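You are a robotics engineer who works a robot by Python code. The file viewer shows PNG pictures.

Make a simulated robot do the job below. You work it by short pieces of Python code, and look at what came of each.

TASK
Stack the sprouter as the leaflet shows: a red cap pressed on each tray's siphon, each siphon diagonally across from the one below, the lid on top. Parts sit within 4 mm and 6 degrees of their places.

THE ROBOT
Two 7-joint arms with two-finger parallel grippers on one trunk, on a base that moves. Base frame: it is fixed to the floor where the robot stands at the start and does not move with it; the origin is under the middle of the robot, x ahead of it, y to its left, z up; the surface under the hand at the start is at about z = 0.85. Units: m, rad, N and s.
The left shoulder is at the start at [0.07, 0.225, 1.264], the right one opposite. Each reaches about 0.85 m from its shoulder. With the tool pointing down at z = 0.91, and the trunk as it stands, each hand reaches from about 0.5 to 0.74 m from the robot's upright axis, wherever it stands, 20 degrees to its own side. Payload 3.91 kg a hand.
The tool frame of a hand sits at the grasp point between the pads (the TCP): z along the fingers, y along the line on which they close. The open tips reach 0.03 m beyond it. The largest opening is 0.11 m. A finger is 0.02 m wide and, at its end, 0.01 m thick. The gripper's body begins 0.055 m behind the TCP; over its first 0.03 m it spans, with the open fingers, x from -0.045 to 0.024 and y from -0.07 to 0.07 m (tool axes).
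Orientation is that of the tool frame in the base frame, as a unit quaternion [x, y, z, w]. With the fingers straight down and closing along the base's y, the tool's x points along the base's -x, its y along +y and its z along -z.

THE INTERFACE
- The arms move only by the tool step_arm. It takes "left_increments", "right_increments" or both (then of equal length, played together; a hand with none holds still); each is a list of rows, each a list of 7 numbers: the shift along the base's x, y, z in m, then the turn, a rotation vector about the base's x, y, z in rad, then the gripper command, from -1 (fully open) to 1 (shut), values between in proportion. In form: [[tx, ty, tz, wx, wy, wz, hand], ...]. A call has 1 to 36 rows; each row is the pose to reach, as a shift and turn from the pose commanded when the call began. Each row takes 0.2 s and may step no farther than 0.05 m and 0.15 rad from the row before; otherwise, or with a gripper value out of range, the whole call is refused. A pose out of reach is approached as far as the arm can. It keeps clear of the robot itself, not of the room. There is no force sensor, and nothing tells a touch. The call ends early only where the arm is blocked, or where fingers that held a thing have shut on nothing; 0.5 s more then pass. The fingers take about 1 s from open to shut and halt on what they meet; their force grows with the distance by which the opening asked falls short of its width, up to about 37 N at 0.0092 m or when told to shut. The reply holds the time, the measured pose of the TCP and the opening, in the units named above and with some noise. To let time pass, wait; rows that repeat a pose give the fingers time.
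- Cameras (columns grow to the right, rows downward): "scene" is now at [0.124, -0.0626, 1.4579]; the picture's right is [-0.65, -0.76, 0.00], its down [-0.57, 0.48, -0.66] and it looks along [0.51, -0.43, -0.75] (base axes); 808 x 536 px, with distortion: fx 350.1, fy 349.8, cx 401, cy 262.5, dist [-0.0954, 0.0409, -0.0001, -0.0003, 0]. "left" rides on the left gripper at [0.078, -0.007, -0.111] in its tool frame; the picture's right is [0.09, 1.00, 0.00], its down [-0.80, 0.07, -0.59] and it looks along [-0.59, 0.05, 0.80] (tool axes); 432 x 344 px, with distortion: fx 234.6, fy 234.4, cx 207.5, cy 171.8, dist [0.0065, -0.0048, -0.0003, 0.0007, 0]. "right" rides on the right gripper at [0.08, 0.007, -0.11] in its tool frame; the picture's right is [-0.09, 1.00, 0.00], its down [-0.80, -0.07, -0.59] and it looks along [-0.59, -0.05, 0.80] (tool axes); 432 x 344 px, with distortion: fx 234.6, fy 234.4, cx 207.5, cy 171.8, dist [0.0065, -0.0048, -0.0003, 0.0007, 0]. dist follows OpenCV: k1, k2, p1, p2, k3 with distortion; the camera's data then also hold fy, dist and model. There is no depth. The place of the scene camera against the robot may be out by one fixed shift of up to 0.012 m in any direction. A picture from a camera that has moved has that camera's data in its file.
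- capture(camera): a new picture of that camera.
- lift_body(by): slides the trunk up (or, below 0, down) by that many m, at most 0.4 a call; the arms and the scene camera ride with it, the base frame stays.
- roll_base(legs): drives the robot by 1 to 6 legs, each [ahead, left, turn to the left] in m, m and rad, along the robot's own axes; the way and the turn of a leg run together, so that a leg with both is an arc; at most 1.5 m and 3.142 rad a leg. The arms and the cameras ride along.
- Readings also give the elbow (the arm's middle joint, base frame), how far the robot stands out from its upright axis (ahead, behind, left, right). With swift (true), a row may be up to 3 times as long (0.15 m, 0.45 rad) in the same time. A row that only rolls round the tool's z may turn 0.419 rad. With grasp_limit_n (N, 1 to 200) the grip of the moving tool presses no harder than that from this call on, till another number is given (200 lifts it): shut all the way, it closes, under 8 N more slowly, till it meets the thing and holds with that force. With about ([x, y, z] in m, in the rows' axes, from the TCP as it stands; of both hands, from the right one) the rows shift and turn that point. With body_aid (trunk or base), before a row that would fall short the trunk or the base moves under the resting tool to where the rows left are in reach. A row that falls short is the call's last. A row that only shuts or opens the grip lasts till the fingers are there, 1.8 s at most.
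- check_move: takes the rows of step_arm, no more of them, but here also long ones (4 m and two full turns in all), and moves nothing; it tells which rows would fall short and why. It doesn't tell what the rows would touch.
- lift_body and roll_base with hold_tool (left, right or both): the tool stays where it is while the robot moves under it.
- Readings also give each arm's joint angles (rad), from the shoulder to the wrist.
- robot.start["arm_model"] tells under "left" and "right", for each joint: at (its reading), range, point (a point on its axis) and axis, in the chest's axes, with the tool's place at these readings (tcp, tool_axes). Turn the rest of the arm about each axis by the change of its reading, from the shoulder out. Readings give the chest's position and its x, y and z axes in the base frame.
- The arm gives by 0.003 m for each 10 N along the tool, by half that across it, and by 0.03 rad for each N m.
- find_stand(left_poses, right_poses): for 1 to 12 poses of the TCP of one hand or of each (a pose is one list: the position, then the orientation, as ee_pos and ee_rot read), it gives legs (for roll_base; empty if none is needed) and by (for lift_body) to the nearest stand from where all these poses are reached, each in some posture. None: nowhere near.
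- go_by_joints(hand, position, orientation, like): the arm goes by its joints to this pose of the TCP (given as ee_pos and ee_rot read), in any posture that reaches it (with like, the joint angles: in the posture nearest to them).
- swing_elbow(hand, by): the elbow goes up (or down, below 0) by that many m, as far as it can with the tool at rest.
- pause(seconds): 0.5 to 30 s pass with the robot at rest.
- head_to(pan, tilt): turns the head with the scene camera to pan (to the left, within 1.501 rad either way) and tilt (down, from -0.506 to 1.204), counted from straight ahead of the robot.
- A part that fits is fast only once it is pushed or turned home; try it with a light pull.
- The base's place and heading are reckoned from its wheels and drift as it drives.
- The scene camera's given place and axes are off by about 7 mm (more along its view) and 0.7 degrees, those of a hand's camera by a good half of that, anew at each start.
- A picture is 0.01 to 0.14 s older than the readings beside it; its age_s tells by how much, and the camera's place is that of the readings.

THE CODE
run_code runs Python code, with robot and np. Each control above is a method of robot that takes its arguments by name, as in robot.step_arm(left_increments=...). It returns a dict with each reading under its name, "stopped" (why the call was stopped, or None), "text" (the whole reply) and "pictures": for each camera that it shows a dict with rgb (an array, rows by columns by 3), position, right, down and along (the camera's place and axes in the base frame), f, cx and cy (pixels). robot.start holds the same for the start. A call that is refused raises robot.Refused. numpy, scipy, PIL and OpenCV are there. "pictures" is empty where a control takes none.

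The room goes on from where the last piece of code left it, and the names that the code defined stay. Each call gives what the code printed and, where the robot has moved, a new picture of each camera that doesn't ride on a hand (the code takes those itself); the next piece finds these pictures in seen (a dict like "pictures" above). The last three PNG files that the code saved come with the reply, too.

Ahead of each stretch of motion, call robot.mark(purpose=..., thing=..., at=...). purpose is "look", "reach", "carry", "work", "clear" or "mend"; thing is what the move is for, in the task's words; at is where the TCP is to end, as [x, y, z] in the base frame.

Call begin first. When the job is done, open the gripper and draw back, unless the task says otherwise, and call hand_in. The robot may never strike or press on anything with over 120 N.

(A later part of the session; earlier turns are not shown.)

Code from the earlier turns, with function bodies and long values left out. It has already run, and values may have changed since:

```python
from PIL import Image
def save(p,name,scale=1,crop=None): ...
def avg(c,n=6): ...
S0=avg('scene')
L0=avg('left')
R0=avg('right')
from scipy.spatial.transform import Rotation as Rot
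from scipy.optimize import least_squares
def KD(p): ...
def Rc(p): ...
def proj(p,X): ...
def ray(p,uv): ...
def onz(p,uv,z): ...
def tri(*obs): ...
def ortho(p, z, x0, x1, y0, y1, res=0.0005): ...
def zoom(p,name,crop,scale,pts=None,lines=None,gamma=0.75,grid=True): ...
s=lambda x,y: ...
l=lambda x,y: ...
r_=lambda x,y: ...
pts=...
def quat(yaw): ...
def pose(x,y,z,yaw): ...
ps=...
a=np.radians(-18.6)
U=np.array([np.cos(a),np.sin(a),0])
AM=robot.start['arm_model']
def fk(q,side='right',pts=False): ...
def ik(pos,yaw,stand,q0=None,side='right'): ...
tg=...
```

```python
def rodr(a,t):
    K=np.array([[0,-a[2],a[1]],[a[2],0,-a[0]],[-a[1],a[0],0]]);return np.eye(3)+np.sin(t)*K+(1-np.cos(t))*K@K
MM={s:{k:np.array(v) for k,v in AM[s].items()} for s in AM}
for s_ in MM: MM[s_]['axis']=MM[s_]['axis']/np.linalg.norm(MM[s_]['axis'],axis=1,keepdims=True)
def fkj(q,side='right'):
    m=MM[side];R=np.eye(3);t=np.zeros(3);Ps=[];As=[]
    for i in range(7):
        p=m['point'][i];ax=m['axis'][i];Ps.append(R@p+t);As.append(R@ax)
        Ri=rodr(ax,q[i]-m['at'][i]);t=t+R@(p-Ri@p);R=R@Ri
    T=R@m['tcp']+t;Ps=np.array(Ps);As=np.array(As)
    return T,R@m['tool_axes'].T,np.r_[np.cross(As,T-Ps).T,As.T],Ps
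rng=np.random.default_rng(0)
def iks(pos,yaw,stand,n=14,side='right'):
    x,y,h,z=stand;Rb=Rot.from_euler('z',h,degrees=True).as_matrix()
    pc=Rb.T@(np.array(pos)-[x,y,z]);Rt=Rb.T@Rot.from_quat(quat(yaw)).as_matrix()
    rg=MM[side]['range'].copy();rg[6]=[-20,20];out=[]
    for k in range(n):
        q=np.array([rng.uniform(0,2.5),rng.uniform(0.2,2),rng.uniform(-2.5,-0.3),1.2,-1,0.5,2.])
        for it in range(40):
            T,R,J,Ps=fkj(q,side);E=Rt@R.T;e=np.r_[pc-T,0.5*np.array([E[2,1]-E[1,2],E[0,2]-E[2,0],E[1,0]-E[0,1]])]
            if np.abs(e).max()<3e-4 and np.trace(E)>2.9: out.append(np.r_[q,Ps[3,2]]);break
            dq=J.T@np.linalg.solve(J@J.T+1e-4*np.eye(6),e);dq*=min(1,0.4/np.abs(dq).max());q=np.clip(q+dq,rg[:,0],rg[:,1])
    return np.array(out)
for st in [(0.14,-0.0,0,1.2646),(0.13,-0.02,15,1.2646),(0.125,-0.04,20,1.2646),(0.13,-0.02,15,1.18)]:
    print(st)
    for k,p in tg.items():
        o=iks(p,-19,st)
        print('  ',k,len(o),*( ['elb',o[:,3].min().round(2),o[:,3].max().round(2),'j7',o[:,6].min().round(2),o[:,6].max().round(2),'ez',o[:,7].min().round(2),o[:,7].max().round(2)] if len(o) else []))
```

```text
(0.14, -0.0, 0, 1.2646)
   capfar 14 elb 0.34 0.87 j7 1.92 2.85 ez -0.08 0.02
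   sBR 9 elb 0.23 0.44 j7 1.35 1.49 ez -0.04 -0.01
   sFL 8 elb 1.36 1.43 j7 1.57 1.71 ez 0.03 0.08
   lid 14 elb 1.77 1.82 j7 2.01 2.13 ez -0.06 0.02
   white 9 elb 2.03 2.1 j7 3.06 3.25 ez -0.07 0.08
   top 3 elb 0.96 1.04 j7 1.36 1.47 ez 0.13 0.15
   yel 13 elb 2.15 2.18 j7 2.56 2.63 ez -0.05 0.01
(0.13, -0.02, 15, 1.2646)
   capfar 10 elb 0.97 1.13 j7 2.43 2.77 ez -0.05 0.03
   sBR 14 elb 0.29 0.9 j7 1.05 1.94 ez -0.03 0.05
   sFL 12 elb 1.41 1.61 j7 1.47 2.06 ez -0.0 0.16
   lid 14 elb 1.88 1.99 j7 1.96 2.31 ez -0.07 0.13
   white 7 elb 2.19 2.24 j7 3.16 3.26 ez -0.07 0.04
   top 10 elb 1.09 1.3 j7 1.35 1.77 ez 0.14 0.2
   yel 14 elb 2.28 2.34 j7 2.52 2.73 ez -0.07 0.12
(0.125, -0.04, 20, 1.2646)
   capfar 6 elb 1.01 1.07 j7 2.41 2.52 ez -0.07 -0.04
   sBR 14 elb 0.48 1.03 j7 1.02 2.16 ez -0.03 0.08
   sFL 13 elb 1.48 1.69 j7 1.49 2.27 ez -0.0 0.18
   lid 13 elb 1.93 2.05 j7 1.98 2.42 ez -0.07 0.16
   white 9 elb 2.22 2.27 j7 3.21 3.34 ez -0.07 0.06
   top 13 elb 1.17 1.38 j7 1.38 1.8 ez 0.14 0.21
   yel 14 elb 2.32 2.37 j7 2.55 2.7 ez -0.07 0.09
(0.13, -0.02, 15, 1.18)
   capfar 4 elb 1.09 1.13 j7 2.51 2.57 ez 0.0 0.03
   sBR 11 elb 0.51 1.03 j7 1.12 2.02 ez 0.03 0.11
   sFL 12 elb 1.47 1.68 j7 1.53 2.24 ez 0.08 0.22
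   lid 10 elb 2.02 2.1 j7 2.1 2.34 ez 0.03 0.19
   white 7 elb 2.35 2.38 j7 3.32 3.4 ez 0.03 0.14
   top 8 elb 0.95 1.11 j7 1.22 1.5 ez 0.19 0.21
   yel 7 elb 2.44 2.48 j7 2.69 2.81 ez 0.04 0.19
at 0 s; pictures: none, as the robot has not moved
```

```python
GW={'left':0.11,'right':0.11}
def state(n=3,side='right'):
    rs=[robot.capture(camera=side) for i in range(n)]
    return np.mean([r[side+'_ee_pos'] for r in rs],0),Rot.from_quat([r[side+'_ee_rot'] for r in rs]).mean(),rs[-1]
def RY(yaw): return Rot.from_quat(quat(yaw))
def yaw_of(R,near=70):
    m=R.as_matrix();y=np.degrees(np.arctan2(-m[1,0],-m[0,0]));return (y-near+180)%360-180+near
def plan(wps,side='right',v=0.04,w=0.13,blend=0.03,acc=0.014,st=None):
    """wps: (pos,yaw,width). Smooth rows from the measured pose, tool brought upright."""
    p0,R0_,_=st or state(side=side);y0=yaw_of(R0_)
    tilt=(R0_*RY(y0).inv()).as_rotvec()
    W=np.array([np.r_[p0,y0,GW[side]]]+[np.r_[p,y,g] for p,y,g in wps],float)
    d=np.maximum(np.linalg.norm(np.diff(W[:,:3],axis=0),axis=1),np.radians(np.abs(np.diff(W[:,3])))*v/w);d=np.maximum(d,1e-5)
    s=np.r_[0,np.cumsum(d)];L=s[-1]
    def at(x):
        for i in range(1,len(s)-1):
            b=min(blend,d[i-1]*0.5,d[i]*0.5)
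            if abs(x-s[i])<b:
                t=(x-s[i]+b)/(2*b);A=W[i]+(W[i-1]-W[i])*b/d[i-1];B=W[i]+(W[i+1]-W[i])*b/d[i]
                return (1-t)**2*A+2*t*(1-t)*W[i]+t*t*B
        return np.array([np.interp(x,s,W[:,k]) for k in range(5)])
    n=1
    while True:
        k=np.arange(n);sp=np.minimum(v,np.minimum((k+.6)*acc,(n-k-.4)*acc))
        if sp.sum()>=L:break
        n+=1
    rows=[]
    for x in np.cumsum(sp)*L/sp.sum():
        a=at(x);R=Rot.from_rotvec(tilt*(1-min(1,2*x/L)))*RY(a[3])
        rows.append([*(a[:3]-p0),*(R*R0_.inv()).as_rotvec(),float(np.clip(1-a[4]/0.055,-1,1))])
    return [[float(x) for x in r] for r in rows]
def show(r,side='right'):
    R=Rot.from_quat(r[side+'_ee_rot']);y=yaw_of(R)
    print('t',r['t'],'pos',r[side+'_ee_pos'],'yaw %.2f'%y,'tilt',(R*RY(y).inv()).as_rotvec().round(4)[:2],'w',r[side+'_gripper_width'],'q',r[side+'_joint angles'],'chest',r['chest position'],'stop',r['stopped'])
def go(wps,side='right',check=True,**k):
    rows=plan(wps,side,**k)
    if check:
        c=robot.check_move(**{side+'_increments':rows});print(len(rows),'rows; check:',c['text'][:300].replace('\n',' | '))
        if check=='only' or 'fall' in c['text'].replace('would fall short: none',''): return c
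    r=robot.step_arm(**{side+'_increments':rows});GW[side]=wps[-1][2];show(r,side);return r
c=go([((0.30,0.33,1.20),0,0.11)],'left',check='only',v=0.048);print(c)
```

```text
Traceback (most recent call last):
  File "code8", line 42, in <module>
    c=go([((0.30,0.33,1.20),0,0.11)],'left',check='only',v=0.048);print(c)
  File "code8", line 37, in go
    rows=plan(wps,side,**k)
  File "code8", line 11, in plan
    p0,R0_,_=st or state(side=side);y0=yaw_of(R0_)
                   ~~~~~^^^^^^^^^^^
  File "code8", line 5, in state
    return np.mean([r[side+'_ee_pos'] for r in rs],0),Rot.from_quat([r[side+'_ee_rot'] for r in rs]).mean(),rs[-1]
                    ~^^^^^^^^^^^^^^^^
KeyError: 'left_ee_pos'
at 0 s; pictures: none, as the robot has not moved
```

```python
r=robot.capture(camera='right');print({k:v for k,v in r.items() if k!='pictures'})
c=robot.check_move(left_increments=[[-0.14,0.39,0,0,0,0,-1]]);print(c)
print(np.array([robot.capture(camera='right')['pictures']['right']['position'] for i in range(5)]))
print(np.array([robot.capture(camera='right')['pictures']['right']['along'] for i in range(5)]))
```

```text
{'stopped': None, 'text': 'taken', 'taken': ''}
{'stopped': None, 'text': 'left hand would fall short: row 1 (row 1: joint 1, 7 at its end (1 is at the shoulder); short by 0.252 m and 0.0 rad; another posture of the arm reaches the last pose; with body_aid the robot looks for a place from which the rows are in reach)', 'left hand would fall short': 'row 1 (row 1: joint 1, 7 at its end (1 is at the shoulder); short by 0.252 m and 0.0 rad; another posture of the arm reaches the last pose; with body_aid the robot looks for a place from which the rows are in reach)', 'pictures': {}}
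[[ 0.2145 -0.447   1.2817]
 [ 0.2145 -0.447   1.2817]
 [ 0.2145 -0.447   1.2817]
 [ 0.2145 -0.447   1.2817]
 [ 0.2145 -0.447   1.2817]]
[[ 0.5926 -0.0511 -0.8038]
 [ 0.5926 -0.0511 -0.8038]
 [ 0.5926 -0.0511 -0.8038]
 [ 0.5926 -0.0511 -0.8038]
 [ 0.5926 -0.0511 -0.8038]]
at 0 s; pictures: scene
```

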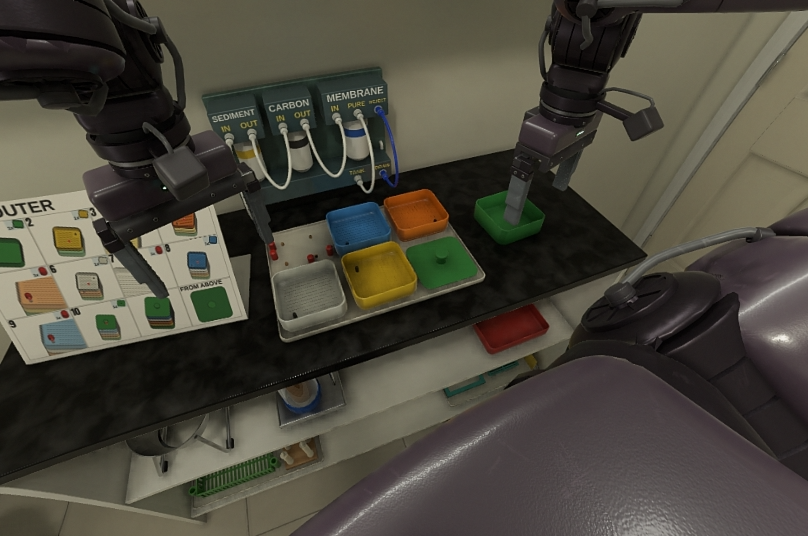

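```python
LAST=[robot.start]
def state(n=3,side='right'):
    r=LAST[-1];return np.array(r[side+'_ee_pos']),Rot.from_quat(r[side+'_ee_rot']),r
for p,y in [((0.42,0.3,1.2),0),((0.42,0.3,1.2),-20),((0.42,0.35,1.2),30),((0.38,0.42,1.2),0),((0.45,0.25,1.2),0)]:
    rows=plan([(p,y,0.11)],'left',v=0.048);print(p,y,robot.check_move(left_increments=rows))
```

```text
(0.42, 0.3, 1.2) 0 {'stopped': None, 'text': 'left hand would fall short: row 5, 6, 7, 8, 9, 10, 11 (row 5: joint 3, 7 at its end (1 is at the shoulder); short by 0.012 m and 0.0 rad; another posture of the arm reaches the last pose; with body_aid the robot looks for a place from which the rows are in reach)', 'left hand would fall short': 'row 5, 6, 7, 8, 9, 10, 11 (row 5: joint 3, 7 at its end (1 is at the shoulder); short by 0.012 m and 0.0 rad; another posture of the arm reaches the last pose; with body_aid the robot looks for a place from which the rows are in reach)', 'pictures': {}}
(0.42, 0.3, 1.2) -20 {'stopped': None, 'text': 'left hand would fall short: row 5, 6, 7, 8, 9, 10, 11 (row 5: joint 3, 7 at its end (1 is at the shoulder); short by 0.039 m and 0.035 rad; another posture of the arm reaches the last pose; with body_aid the robot looks for a place from which the rows are in reach)', 'left hand would fall short': 'row 5, 6, 7, 8, 9, 10, 11 (row 5: joint 3, 7 at its end (1 is at the shoulder); short by 0.039 m and 0.035 rad; another posture of the arm reaches the last pose; with body_aid the robot looks for a place from which the rows are in reach)', 'pictures': {}}
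(0.42, 0.35, 1.2) 30 {'stopped': None, 'text': 'left hand would fall short: row 7, 8, 9, 10, 11, 12 (row 7: joint 3, 7 at its end (1 is at the shoulder); short by 0.047 m and 0.052 rad; another posture of the arm reaches the last pose; with body_aid the robot looks for a place from which the rows are in reach)', 'left hand would fall short': 'row 7, 8, 9, 10, 11, 12 (row 7: joint 3, 7 at its end (1 is at the shoulder); short by 0.047 m and 0.052 rad; another posture of the arm reaches the last pose; with body_aid the robot looks for a place from which the rows are in reach)', 'pictures': {}}
(0.38, 0.42, 1.2) 0 {'stopped': None, 'text': 'left hand would fall short: row 6, 7, 8, 9, 10, 11, 12, 13, 14 (row 6: joint 1, 3, 7 at its end (1 is at the shoulder); short by 0.045 m and 0.0 rad; another posture of the arm reaches the last pose; with body_aid the robot looks for a place from which the rows are in reach)', 'left hand would fall short': 'row 6, 7, 8, 9, 10, 11, 12, 13, 14 (row 6: joint 1, 3, 7 at its end (1 is at the shoulder); short by 0.045 m and 0.0 rad; another posture of the arm reaches the last pose; with body_aid the robot looks for a place from which the rows are in reach)', 'pictures': {}}
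(0.45, 0.25, 1.2) 0 {'stopped': None, 'text': 'left hand would fall short: row 5, 6, 7, 8, 9, 10 (row 5: joint 3, 7 at its end (1 is at the shoulder); short by 0.018 m and 0.0 rad; another posture of the arm reaches the last pose; with body_aid the robot looks for a place from which the rows are in reach)', 'left hand would fall short': 'row 5, 6, 7, 8, 9, 10 (row 5: joint 3, 7 at its end (1 is at the shoulder); short by 0.018 m and 0.0 rad; another posture of the arm reaches the last pose; with body_aid the robot looks for a place from which the rows are in reach)', 'pictures': {}}
at 0 s; pictures: scene
```

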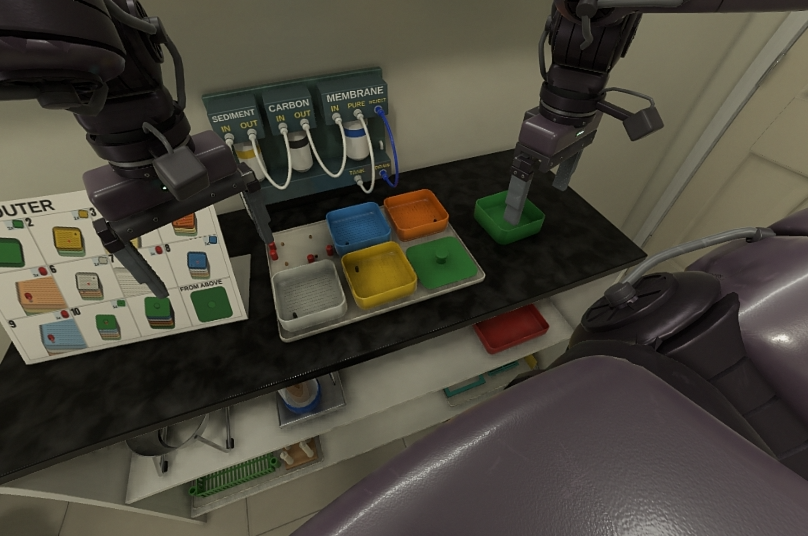

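```python
for p,y in [((0.42,0.3,1.2),60),((0.42,0.35,1.2),80),((0.40,0.36,1.17),70),((0.45,0.28,1.2),70),((0.36,0.3,1.15),70)]:
    rows=plan([(p,y,0.11)],'left',v=0.048);print(p,y,robot.check_move(left_increments=rows)['text'])
# leaflet: corners
print(onz(S0,[[247,318],[27,363],[250,254]],0.85))
A=onz(S0,[[247,318],[250,254]],0.85);d=ray(S0,[212,205])[0];n=np.cross(A[1]-A[0],[0,0,1]);print(S0['position']+d*((A[0]-S0['position'])@n)/(d@n))
```

```text
(0.42, 0.3, 1.2) 60 every row is in reach
(0.42, 0.35, 1.2) 80 left hand would fall short: row 12, 13, 14 (row 12: joint 3, 5 at its end (1 is at the shoulder); short by 0.007 m and 0.017 rad; another posture of the arm reaches the last pose; with body_aid the robot looks for a place from which the rows are in reach)
(0.4, 0.36, 1.17) 70 left hand would fall short: row 11, 12, 13 (row 11: joint 3, 5 at its end (1 is at the shoulder); short by 0.012 m and 0.035 rad; another posture of the arm reaches the last pose; with body_aid the robot looks for a place from which the rows are in reach)
(0.45, 0.28, 1.2) 70 every row is in reach
(0.36, 0.3, 1.15) 70 every row is in reach
[[ 0.62263955 -0.06739686  0.85      ]
 [ 0.8021358   0.30890251  0.85      ]
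 [ 0.78981753 -0.14934407  0.85      ]]
[ 0.72153995 -0.11587581  1.06126515]
at 0 s; pictures: scene
```

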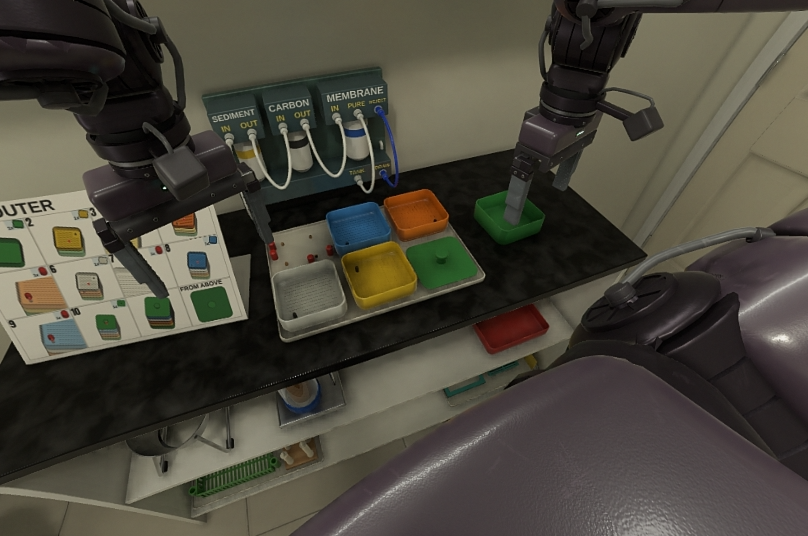

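```python
def go(wps,side='right',check=True,limit=None,**k):
    rows=plan(wps,side,**k)
    if check:
        c=robot.check_move(**{side+'_increments':rows});print(len(rows),'rows; check:',c['text'][:400])
        if check=='only' or 'every row is in reach' not in c['text']: return None
    kw={side+'_increments':rows}
    if limit: kw['grasp_limit_n']=limit
    r=robot.step_arm(**kw);GW[side]=wps[-1][2];LAST.append(r);show(r,side);return r
robot.mark(purpose='clear',thing='left hand away from the leaflet and trays',at=[0.36,0.3,1.15])
r=go([((0.36,0.3,1.15),70,0.11)],'left',v=0.048)
show(r)
S1=avg('scene');zoom(S1,'a.png',(0,150,290,380),4.5)
```

```text
13 rows; check: every row is in reach
t 3.2 pos [0.3582, 0.3009, 1.1491] yaw 69.89 tilt [0.0016 0.0011] w 0.1099 q [2.913, 1.04, -2.564, 2.229, -1.464, 0.588, -2.587] chest [0.0027, -0.0009, 1.2637] stop None
t 3.2 pos [0.2932, -0.4534, 1.1727] yaw 0.11 tilt [0.002 0.002] w 0.1101 q [0.504, 2.26, -0.325, 2.124, -1.461, 0.646, 1.871] chest [0.0027, -0.0009, 1.2637] stop None
at 3 s; pictures: scene, a.png
```

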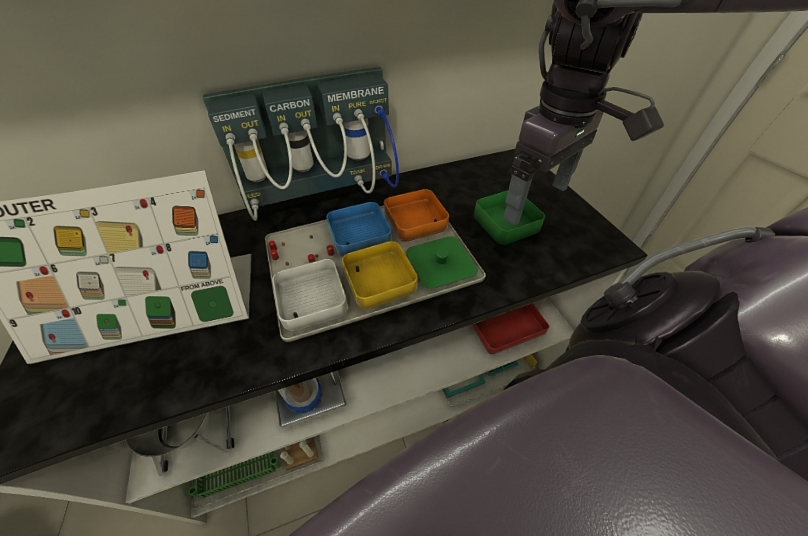

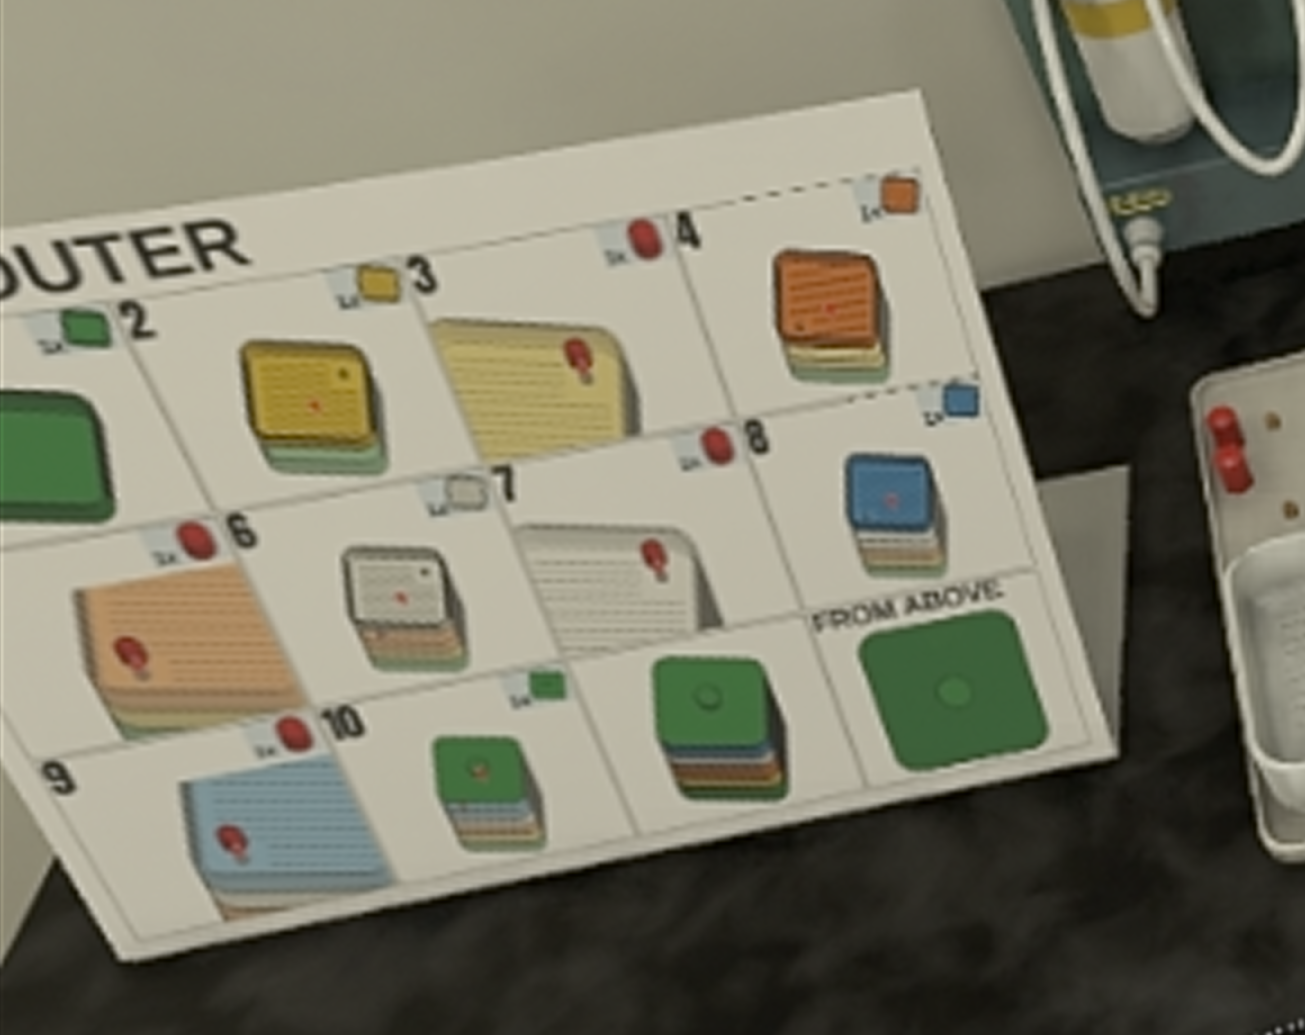

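```python
robot.mark(purpose='reach',thing='sprouter parts',at=[0.458,-0.488,1.172])
r=robot.roll_base(legs=[[0.165,-0.035,0.0]]);LAST.append(r);print(r['text'])
S2=avg('scene');R2=avg('right')
print({k:v for k,v in S2.items() if k!='rgb'})
zoom(S2,'a.png',(180,200,600,440),3.5);zoom(R2,'b.png',(0,0,432,220),3.4)
```

```text
t: 5.5
left_ee_pos: [0.5223, 0.2653, 1.1503]
left_ee_rot: [-0.572, 0.82, 0.001, -0.001]
left_gripper_width: 0.1099
left_joint angles: [2.915, 1.04, -2.564, 2.231, -1.464, 0.59, -2.585]
left_elbow: [0.2843, 0.4403, 1.4152]
right_ee_pos: [0.4566, -0.4878, 1.1723]
right_ee_rot: [-0.001, 1.0, 0.001, -0.001]
right_gripper_width: 0.1101
right_joint angles: [0.506, 2.262, -0.325, 2.126, -1.463, 0.646, 1.871]
right_elbow: [0.1618, -0.4958, 1.4354]
trunk travel left (down, up): [-0.759, 0.181]
robot x, y, heading: [0.1632, -0.0343, 0.0]
stands out: [0.429, 0.265, 0.557, 0.536]
chest position: [0.1682, -0.0353, 1.2635]
chest axes: [[1.0, -0.0003, -0.0028], [0.0003, 1.0, 0.0006], [0.0028, -0.0006, 1.0]]
head pan, tilt: [-0.702, 0.843]
{'position': array([ 0.2875, -0.0949,  1.4578]), 'right': array([-0.6458, -0.7635,  0.0014]), 'down': array([-0.5723,  0.4829, -0.6628]), 'along': array([ 0.5054, -0.4288, -0.7488]), 'f': 350.1, 'cx': 401.0, 'cy': 262.5, 'fy': 349.8, 'dist': array([-0.0954,  0.0409, -0.0001, -0.0003,  0.    ]), 'model': 'radial', 'age_s': 0.022}
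at 5 s; pictures: scene, a.png, b.png
```

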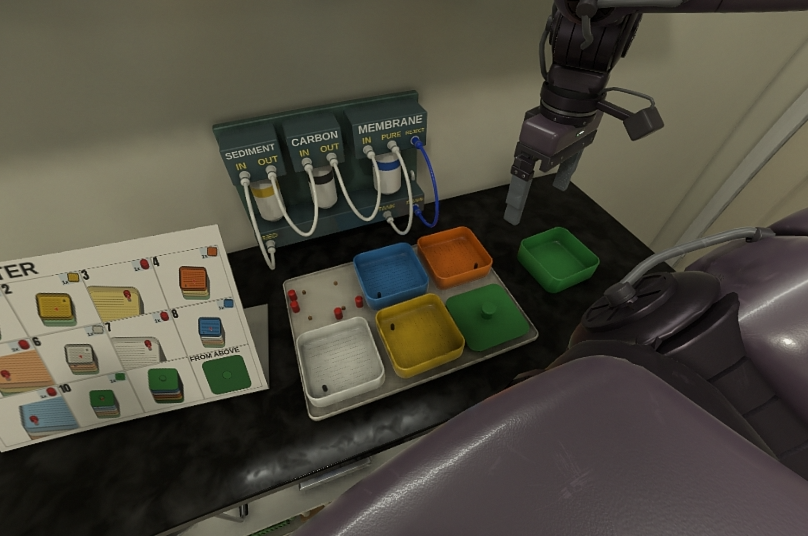

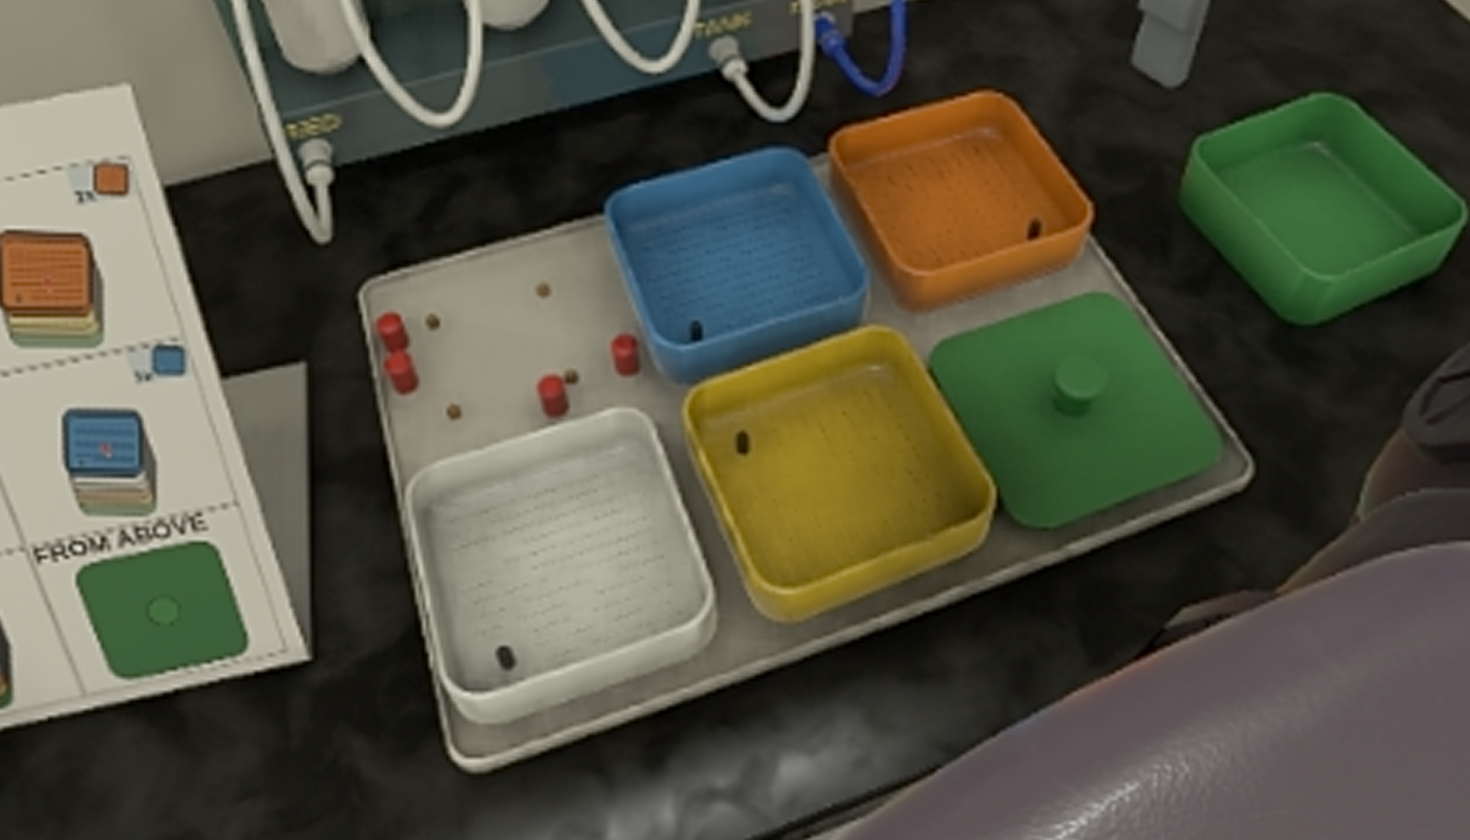

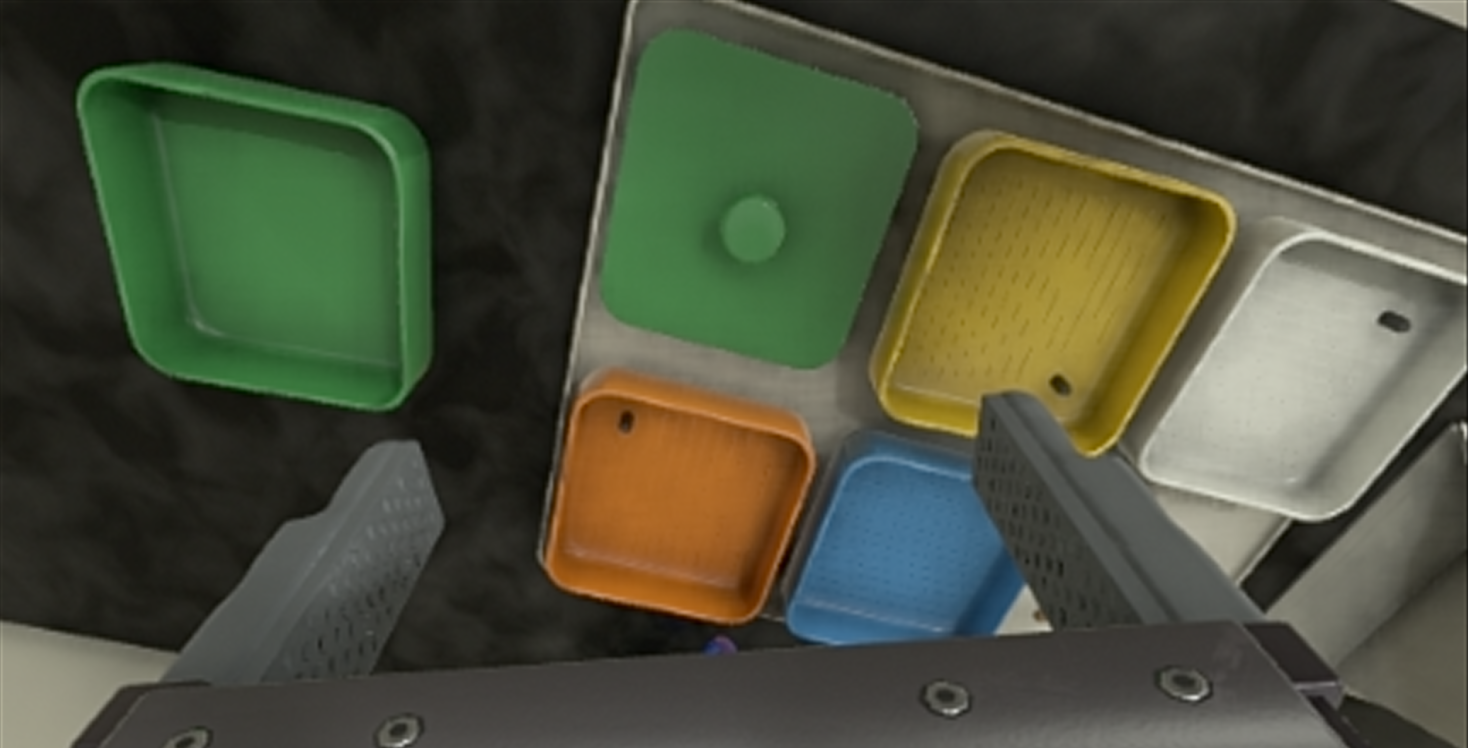

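```python
def corr(p,c,odo=None):
    q=dict(p);R=Rc(p);pos=p['position']+R@c[:3];R=R@Rot.from_rotvec(c[3:6]).as_matrix()
    if odo is not None:
        Z=Rot.from_euler('z',odo[2]).as_matrix();pos=Z@pos+[odo[0],odo[1],0];R=Z@R
    q.update(position=pos,right=R[:,0],down=R[:,1],along=R[:,2]);return q
def r2(t): t=np.radians(t);return np.array([[np.cos(t),-np.sin(t)],[np.sin(t),np.cos(t)]])
def sdf(X,o,a,rc):
    q=np.abs((X[:,:2]-o[:2])@r2(o[2]))-(a-rc)
    return np.linalg.norm(np.maximum(q,0),axis=1)+np.minimum(q.max(1),0)-rc
def outline(o,a,rc,z,n=10,m=5):
    Q=[]
    for k in range(4):
        for t in np.linspace(-1,1,n): Q.append(r2(90*k)@[a,t*(a-rc)])
        for t in np.linspace(0,np.pi/2,m+2)[1:-1]: Q.append(r2(90*k)@[a-rc+rc*np.cos(t),a-rc+rc*np.sin(t)])
    Q=np.array(Q+Q[:1])@r2(o[2]).T+o[:2];return np.c_[Q,np.full(len(Q),z)]
s2=lambda x,y:np.array([180+x/3.5,200+y/3.5]); q2=lambda x,y:np.array([x/3.4,y/3.4])
VW={'S0':(S0,'cs',1),'L0':(L0,'cl',1),'R0':(R0,'cr',1),'S2':(S2,'cs',0),'R2':(R2,'cr',0)}
F={'S0':s,'L0':l,'R0':r_,'S2':s2,'R2':q2}
s=F['S0']=lambda x,y:np.array([255+x/4.5,180+y/4.5])
rim=[('S2','B',[(1220,126),(1300,98),(1360,110),(1455,195),(1450,226),(1345,274),(1280,257),(1205,173),(1315,278),(1193,146)]),
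('R2','B',[(140,73),(250,94),(350,116),(400,200),(404,360),(350,405),(190,380),(125,315),(88,140),(390,137),(88,78)]),
('S0','B',[(1020,78),(1115,50),(1240,95),(1290,143),(1280,178),(1150,221),(1085,203),(1010,122)]),
('R0','B',[(130,191),(270,212),(72,250),(100,390),(392,340),(391,420),(345,459)]),
('S2','Y',[(725,374),(850,331),(920,356),(985,468),(965,524),(825,582),(745,550),(692,430),(780,592)]),
('R2','Y',[(1040,149),(1190,189),(1218,260),(1130,415),(965,435),(920,422),(895,365),(955,205),(985,152)]),
('S0','Y',[(430,322),(590,277),(655,305),(715,410),(690,468),(530,522),(445,485),(397,382)]),
('L0','Y',[(140,165),(400,272),(462,380),(443,540),(360,587),(130,507),(68,410),(54,230)]),
('S2','O',[(860,123),(970,94),(1025,115),(1083,192),(1060,235),(950,270),(885,245),(838,165)]),
('R2','O',[(640,394),(770,425),(805,500),(772,590),(710,617),(590,594),(555,530),(573,435)]),
('S0','O',[(615,71),(740,41),(808,67),(860,142),(830,190),(700,219),(625,185),(588,118)]),
('S2','U',[(640,183),(760,150),(815,175),(860,250),(835,303),(710,343),(645,310),(612,225)]),
('S0','U',[(360,133),(500,99),(560,127),(600,205),(570,257),(430,293),(352,255),(325,180)]),
('R2','U',[(905,460),(965,473),(835,500),(797,595)]),
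('S2','W',[(450,455),(600,412),(668,445),(708,570),(670,632),(510,688),(435,645),(411,520)]),
('S0','W',[(120,405),(300,360),(362,395),(398,510),(360,570),(180,626),(96,570),(78,460)]),
('L0','W',[(620,360),(830,452),(862,570),(808,680),(730,719),(620,681),(502,510),(522,420)]),
('R2','W',[(1350,245),(1450,273),(1440,405),(1370,492),(1280,512),(1180,490),(1165,425),(1255,280)])]
lidp=[('S2',[(975,328),(1070,297),(1145,320),(1210,415),(1185,472),(1075,519),(993,475),(942,390)]),('R2',[(740,40),(870,85),(902,180),(850,320),(760,361),(650,333),(607,250),(632,100)]),('S0',[(720,291),(850,256),(925,285),(990,385),(960,433),(820,480),(735,445),(690,358)]),('R0',[(730,122),(880,162),(915,255),(872,360),(790,394),(650,366),(605,295),(630,175)])]
pt={'seed1':[('S0',(122,286)),('L0',(666,859)),('S2',(433,321))],'seed2':[('S0',(140,375)),('L0',(703,759)),('S2',(454,411))],'seed3':[('S0',(248,253)),('L0',(530,816)),('S2',(544,290)),('R2',(1039,615))],
'ys':[('S0',(457,398)),('L0',(396,495)),('R0',(1097,420)),('S2',(742,442)),('R2',(1061,385))],'ws':[('S0',(178,606)),('L0',(811,485)),('S2',(506,657)),('R2',(1394,321))],
'os':[('S2',(1035,230)),('R2',(626,421))],'knob':[('S0',(838,327)),('R0',(758,297)),('S2',(1080,377)),('R2',(753,231))]}
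OBS=[('rim',v,o,np.array([F[v](*x) for x in P_])) for v,o,P_ in rim]+[('lid',v,'D',np.array([F[v](*x) for x in P_])) for v,P_ in lidp]+[('pt',v,k,F[v](*x)) for k,o in pt.items() for v,x in o]
PAR={'cs':np.zeros(6),'cl':np.zeros(6),'cr':np.zeros(6),'odo':np.zeros(3),'B':np.array([.47,-.7,-13]),'Y':np.array([.52,-.34,-19]),'O':np.array([.62,-.53,-19]),'U':np.array([.67,-.39,-19]),'W':np.array([.57,-.19,-19]),'D':np.array([.48,-.48,-19]),
'dim':np.array([.066,.02,.897,.9,.067,.862])}
for k,o in pt.items(): PAR[k]=tri(*[(VW[v][0],F[v](*x)) for v,x in o])[0]
PRI={'cs':np.array([.007]*3+[.008]*3),'cl':np.array([.0025]*3+[.005]*3),'cr':np.array([.0025]*3+[.005]*3),'odo':np.array([.003,.003,.004])}
def view(v,P=None):
    P=P or PAR;p,c,o=VW[v];return corr(p,P[c],P['odo'] if o else None)
def resid(P):
    vs={v:view(v,P) for v in VW};out=[P[k]/PRI[k] for k in PRI];a,rc,zt,zb,al,zl=P['dim'][:6]
    for kind,v,o,uv in OBS:
        p=vs[v]
        if kind=='pt': out.append((proj(p,P[o])[0]-uv)/0.35)
        else:
            z=zl if kind=='lid' else zb if o=='B' else zt
            X=onz(p,uv,z);out.append(sdf(X,P[o],al if kind=='lid' else a,rc)/((X-p['position'])@p['along'])*p['f']/0.5)
    return np.concatenate(out)
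def solve(resid,PAR,keys=None,loss='soft_l1',pr=True):
    keys=keys or list(PAR);sz=np.cumsum([0]+[len(PAR[k]) for k in keys])
    un=lambda x:{**PAR,**{k:x[sz[i]:sz[i+1]] for i,k in enumerate(keys)}}
    S=least_squares(lambda x:resid(un(x)),np.concatenate([PAR[k] for k in keys]),loss=loss,x_scale='jac')
    sd=un(np.sqrt(np.diag(np.linalg.pinv(S.jac.T@S.jac))));PAR.update(un(S.x))
    if pr:
        print('rms',np.sqrt(np.mean(S.fun**2)).round(3),len(S.fun))
        for k in keys: print(k,PAR[k].round(4),'+-',sd[k].round(4))
    return S
np.set_printoptions(suppress=True,linewidth=160)
_=solve(resid,PAR)
```

```text
rms 1.147 249
cs [-0.0018  0.0084  0.0001  0.0054 -0.0039  0.0113] +- [0.0035 0.0043 0.0035 0.0028 0.0037 0.004 ]
cl [ 0.0007 -0.0023 -0.0033  0.0141 -0.0001  0.0017] +- [0.0024 0.0036 0.0033 0.0055 0.0042 0.0043]
cr [-0.0006  0.0056  0.0023  0.0047  0.003   0.0063] +- [0.0025 0.0045 0.003  0.0039 0.0035 0.0042]
odo [-0.      0.001  -0.0009] +- [0.0016 0.0013 0.0016]
B [  0.4588  -0.6906 -16.197 ] +- [0.0042 0.0043 0.489 ]
Y [  0.5195  -0.3273 -18.0972] +- [0.0038 0.0022 0.4288]
O [  0.6125  -0.5158 -19.7177] +- [0.0042 0.003  0.5001]
U [  0.663   -0.3779 -19.5332] +- [0.0044 0.0024 0.5529]
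W [  0.5706  -0.1862 -20.0285] +- [0.004  0.0024 0.4587]
D [  0.4692  -0.4651 -19.737 ] +- [0.0039 0.0026 0.5159]
dim [0.0653 0.0184 0.9012 0.9015 0.0661 0.8656] +- [0.0006 0.0016 0.0055 0.0056 0.0007 0.0058]
seed1 [ 0.7621 -0.219   0.8605] +- [0.007  0.0029 0.0082]
seed2 [ 0.697  -0.1952  0.8608] +- [0.006  0.0028 0.0077]
seed3 [ 0.7392 -0.2843  0.8592] +- [0.0049 0.0025 0.0061]
ys [ 0.5671 -0.3036  0.8732] +- [0.004  0.0022 0.0058]
ws [ 0.5484 -0.138   0.8733] +- [0.004  0.0027 0.0059]
os [ 0.5652 -0.5404  0.8732] +- [0.0042 0.0032 0.006 ]
knob [ 0.4698 -0.4656  0.8882] +- [0.0039 0.0026 0.0056]
at 5 s; pictures: none, as the robot has not moved
```

```python
def loc(o,x,y): return PAR[o][:2]+r2(PAR[o][2])@[x,y]
def shot(name,n=6):
    p=avg('right',n);r=LAST[-1];p['tp']=np.array(r['right_ee_pos']);p['tR']=Rot.from_quat(r['right_ee_rot']).as_matrix();p['w']=r['right_gripper_width'];VW[name]=(p,'cr',0)
    print('cam in tool',((p['position']-p['tp'])@p['tR']).round(4),(p['along']@p['tR']).round(4),(p['right']@p['tR']).round(4));return p
R2=shot('R2')
for p in (R2,view('R2')):
    print(proj(p,R2['tp']+np.array([[.01,-.055,.03],[-.01,-.055,.03],[.01,.055,.03],[-.01,.055,.03]])@R2['tR'].T)*3.4)
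g=loc('Y',-0.0653,0);yw=PAR['Y'][2]+90;gb=loc('B',0,0.0653)
go([((*g,0.975),yw,0.03),((*g,0.91),yw,0.03),((*g,0.99),yw,0.03),((*gb,0.99),-16,0.03),((*gb,0.945),-16,0.03)],check='only')
robot.mark(purpose='reach',thing='yellow tray',at=[*map(float,g),0.91])
r=go([((*g,0.975),yw,0.03)])
R3=shot('R3');S3=avg('scene');VW['S3']=(S3,'cs',0)
def over(v,objs,name='a.png',crop=(0,0,432,220),sc=3.4,extra=None,pts=None):
    p=view(v);a,rc,zt,zb,al,zl=PAR['dim'][:6]
    L=[outline(PAR[o],al if o=='D' else a,rc,zl if o=='D' else zb if o=='B' else zt) for o in objs]+(extra or [])
    L=[x for x in L if (((x-p['position'])/np.linalg.norm(x-p['position'],axis=1,keepdims=True))@p['along']).min()>0.35]
    zoom(p,name,crop,sc,lines=[proj(p,x) for x in L],pts=None if pts is None else proj(p,pts))
over('R3','YWUD');zoom(R3,'b.png',(0,0,432,220),3.4)
```

```text
cam in tool [ 0.0792  0.0064 -0.1101] [-0.5903 -0.0528  0.8054] [-0.0888  0.996   0.0002]
[[426.15590829 466.49258669]
 [454.13945747 550.53937801]
 [994.20613218 420.34516162]
 [981.89141094 510.83661684]]
[[421.86808588 441.52648356]
 [450.76740059 528.71965351]
 [997.78339318 390.25109669]
 [985.49470466 484.24963169]]
29 rows; check: every row is in reach
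13 rows; check: every row is in reach
t 9.6 pos [0.4563, -0.307, 0.9755] yaw 72.18 tilt [0.0021 0.004 ] w 0.0287 q [-0.475, 2.206, 0.173, 2.501, -0.901, 0.052, 1.471] chest [0.1664, -0.0341, 1.2645] stop None
cam in tool [ 0.0802  0.0079 -0.1085] [-0.5932 -0.055   0.8032] [-0.0905  0.9959  0.0014]
at 10 s; pictures: scene, a.png, b.png
```

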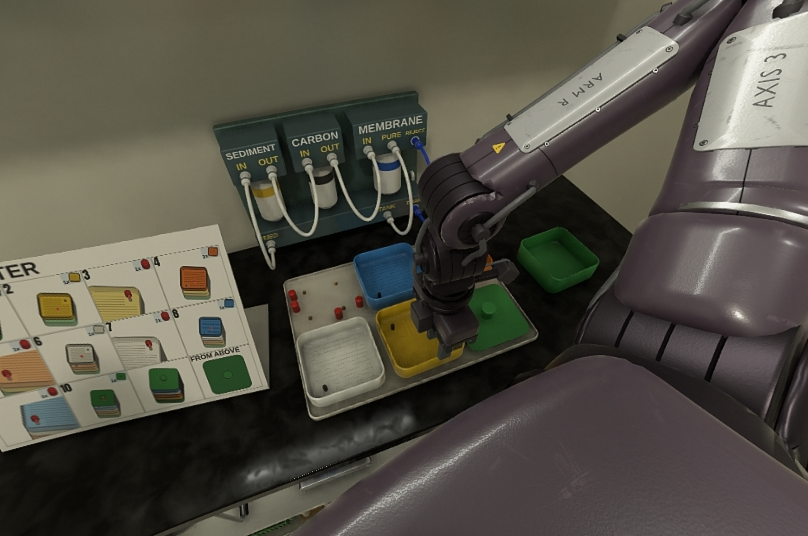

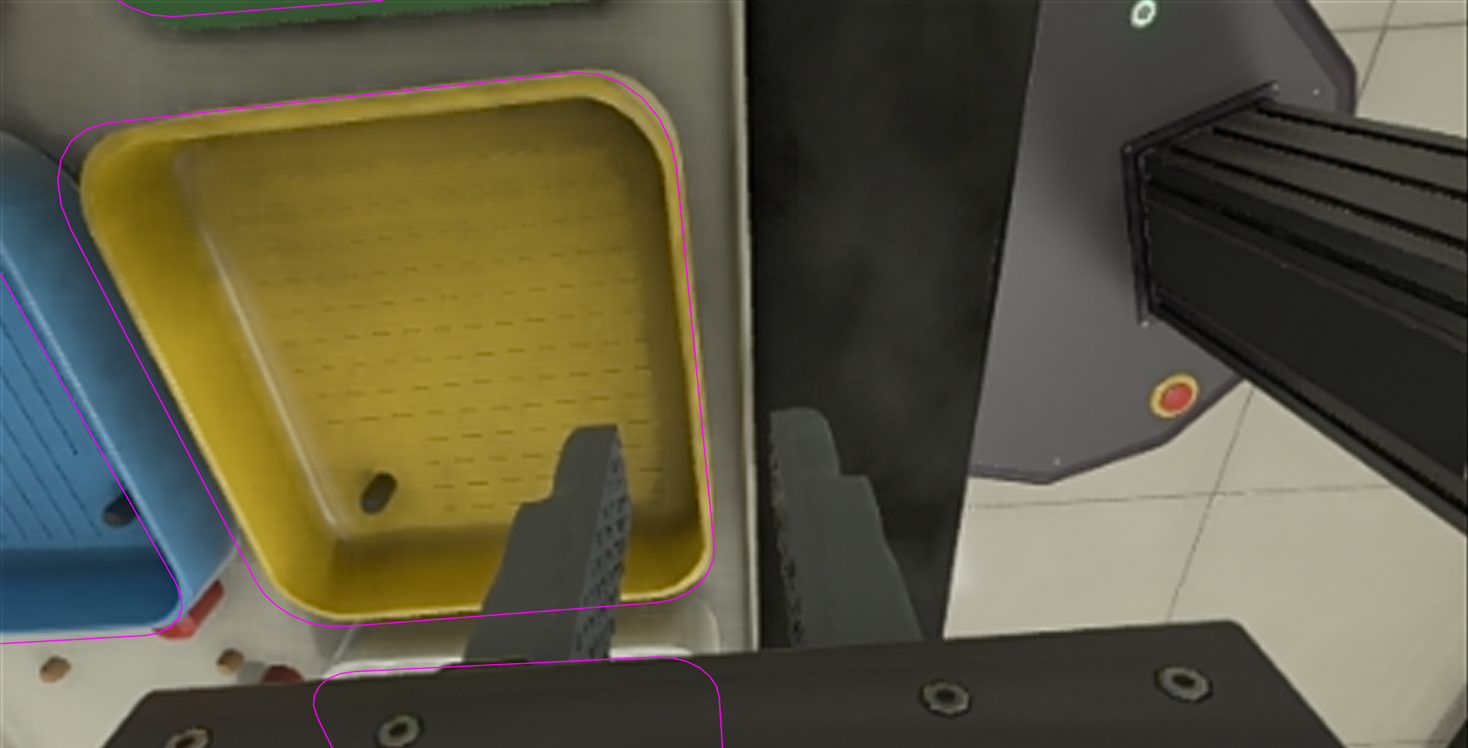

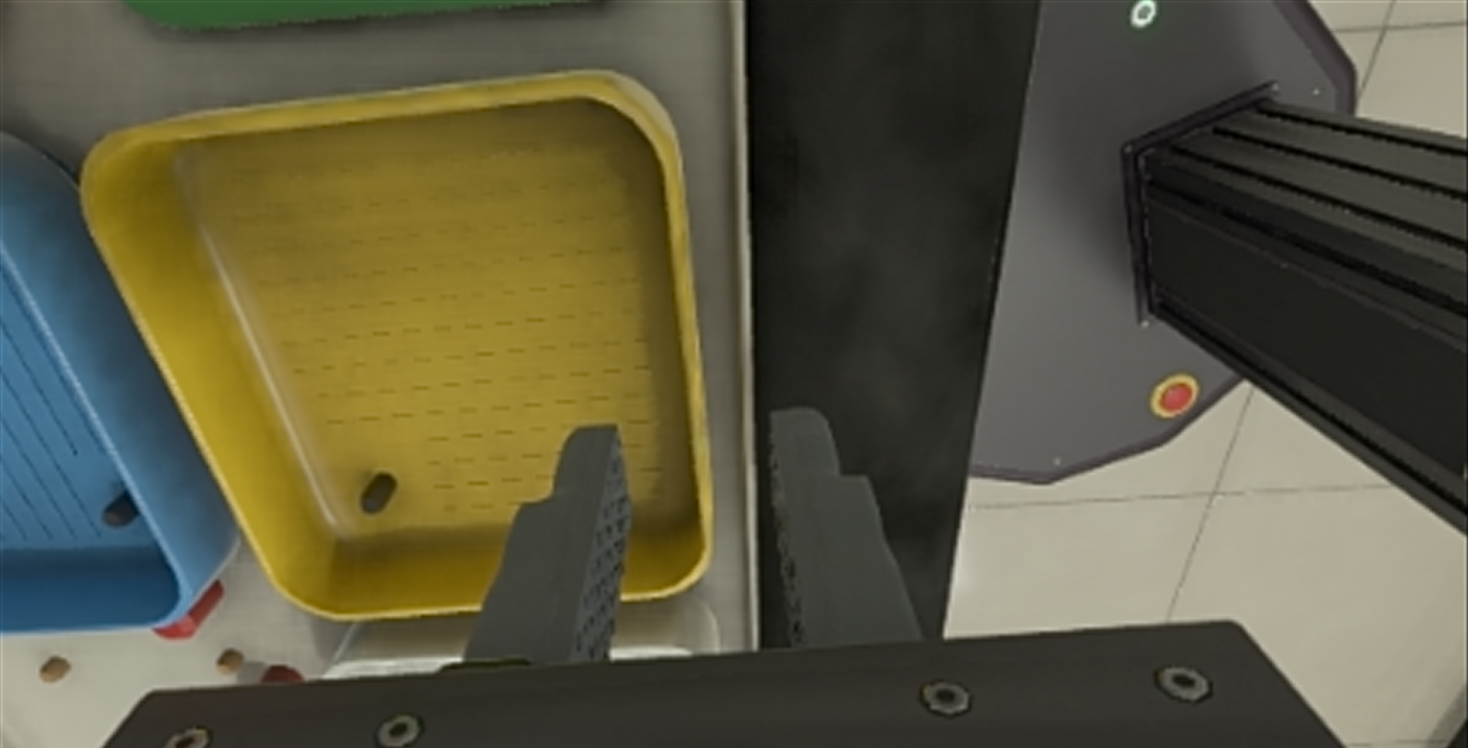

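```python
for p in (S0,S1,S2,S3): print(p['position'],p['right'],p['along'])
for k in ('scene',): print(seen[k]['position'],seen[k]['along'], {c:(v['position'],v['along']) for c,v in LAST[-1]['pictures'].items()})
F['R3']=q2
def add(kind,v,o,P_,f=q2): OBS.append((kind,v,o,f(*P_) if kind=='pt' else np.array([f(*x) for x in P_])))
add('rim','R3','Y',[(250,126),(400,110),(540,95),(672,220),(686,370),(700,510),(440,610),(370,614),(640,596),(250,525),(180,390),(110,250),(640,116),(692,578),(300,602),(98,160)])
add('rim','R3','U',[(25,272),(100,415),(165,535),(100,628),(20,632)])
add('pt','R3','ys',(378,493));add('pt','R3','seed3',(55,668));add('lid','R3','D',[(260,23),(400,13),(540,4)])
add('pt','R3','seed4',(230,661));add('pt','S2','seed4',(572,377),s2);PAR['seed4']=np.array([.67,-.26,.86])
# nominal camera in tool
CT=np.array([0.0797,0.0068,-0.1095]);
CR=Rot.from_matrix(np.array([Rot.from_quat(rr['right_ee_rot']).as_matrix().T@Rc(p) for rr,p in ((LAST[0],R0),(LAST[2],R2),(LAST[3],R3))])).mean().as_matrix();print(CR.T)
def toolcam(P=None):
    p=dict(R3);p.update(position=CT,right=CR[:,0],down=CR[:,1],along=CR[:,2]);return corr(p,(P or PAR)['cr'])
zoom(R3,'a.png',(140,110,280,200),10);zoom(R2,'b.png',(70,115,150,200),10);zoom(R2,'c.png',(275,105,365,195),10)
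_=solve(resid,PAR)
```

```text
[ 0.124  -0.0626  1.4579] [-0.6457 -0.7636  0.    ] [ 0.5056 -0.4275 -0.7494]
[ 0.1234 -0.0599  1.4579] [-0.6457 -0.7636  0.0011] [ 0.5059 -0.4289 -0.7484]
[ 0.2875 -0.0949  1.4578] [-0.6458 -0.7635  0.0014] [ 0.5054 -0.4288 -0.7488]
[ 0.2871 -0.0939  1.4587] [-0.6458 -0.7635  0.0017] [ 0.5055 -0.4293 -0.7484]
[ 0.2871 -0.0939  1.4587] [ 0.5055 -0.4293 -0.7484] {}
[[-0.08907399  0.99602491  0.00045583]
 [-0.8005914  -0.07132419 -0.59495065]
 [-0.59255315 -0.05335957  0.8037621 ]]
rms 1.257 281
cs [-0.0136  0.0144 -0.013   0.0067 -0.0025  0.0107] +- [0.0022 0.0029 0.0027 0.0027 0.0037 0.0036]
cl [0.0138 0.0004 0.0002 0.0063 0.0032 0.0013] +- [0.0032 0.0021 0.0021 0.0043 0.0049 0.004 ]
cr [0.0004 0.0093 0.0027 0.0102 0.0026 0.0054] +- [0.0012 0.0022 0.0025 0.0035 0.0032 0.0038]
odo [-0.0062  0.0027 -0.0014] +- [0.0012 0.0012 0.0016]
B [  0.463   -0.6986 -16.1529] +- [0.0017 0.0018 0.4832]
Y [  0.5261  -0.32   -18.224 ] +- [0.0013 0.0012 0.3536]
O [  0.6231  -0.5166 -19.6459] +- [0.0017 0.0016 0.5147]
U [  0.6759  -0.3732 -19.8459] +- [0.0019 0.0017 0.4436]
W [  0.5792  -0.1737 -20.0199] +- [0.0018 0.0018 0.4529]
D [  0.4735  -0.4642 -19.7962] +- [0.0013 0.001  0.4392]
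dim [0.0677 0.019  0.8856 0.8866 0.0685 0.8493] +- [0.0004 0.0007 0.0035 0.0041 0.0004 0.0039]
seed1 [ 0.7785 -0.208   0.8435] +- [0.006  0.0029 0.007 ]
seed2 [ 0.7107 -0.1832  0.8439] +- [0.0047 0.0025 0.0064]
seed3 [ 0.7542 -0.2755  0.8432] +- [0.0026 0.0021 0.0038]
ys [ 0.5755 -0.2953  0.8573] +- [0.0016 0.0014 0.0036]
ws [ 0.5557 -0.1237  0.8578] +- [0.0019 0.0019 0.0039]
os [ 0.5738 -0.5421  0.857 ] +- [0.0019 0.0016 0.0042]
knob [ 0.4746 -0.4642  0.8725] +- [0.0012 0.001  0.0038]
seed4 [ 0.6853 -0.2508  0.8447] +- [0.0023 0.002  0.0038]
at 10 s; pictures: a.png, b.png, c.png
```

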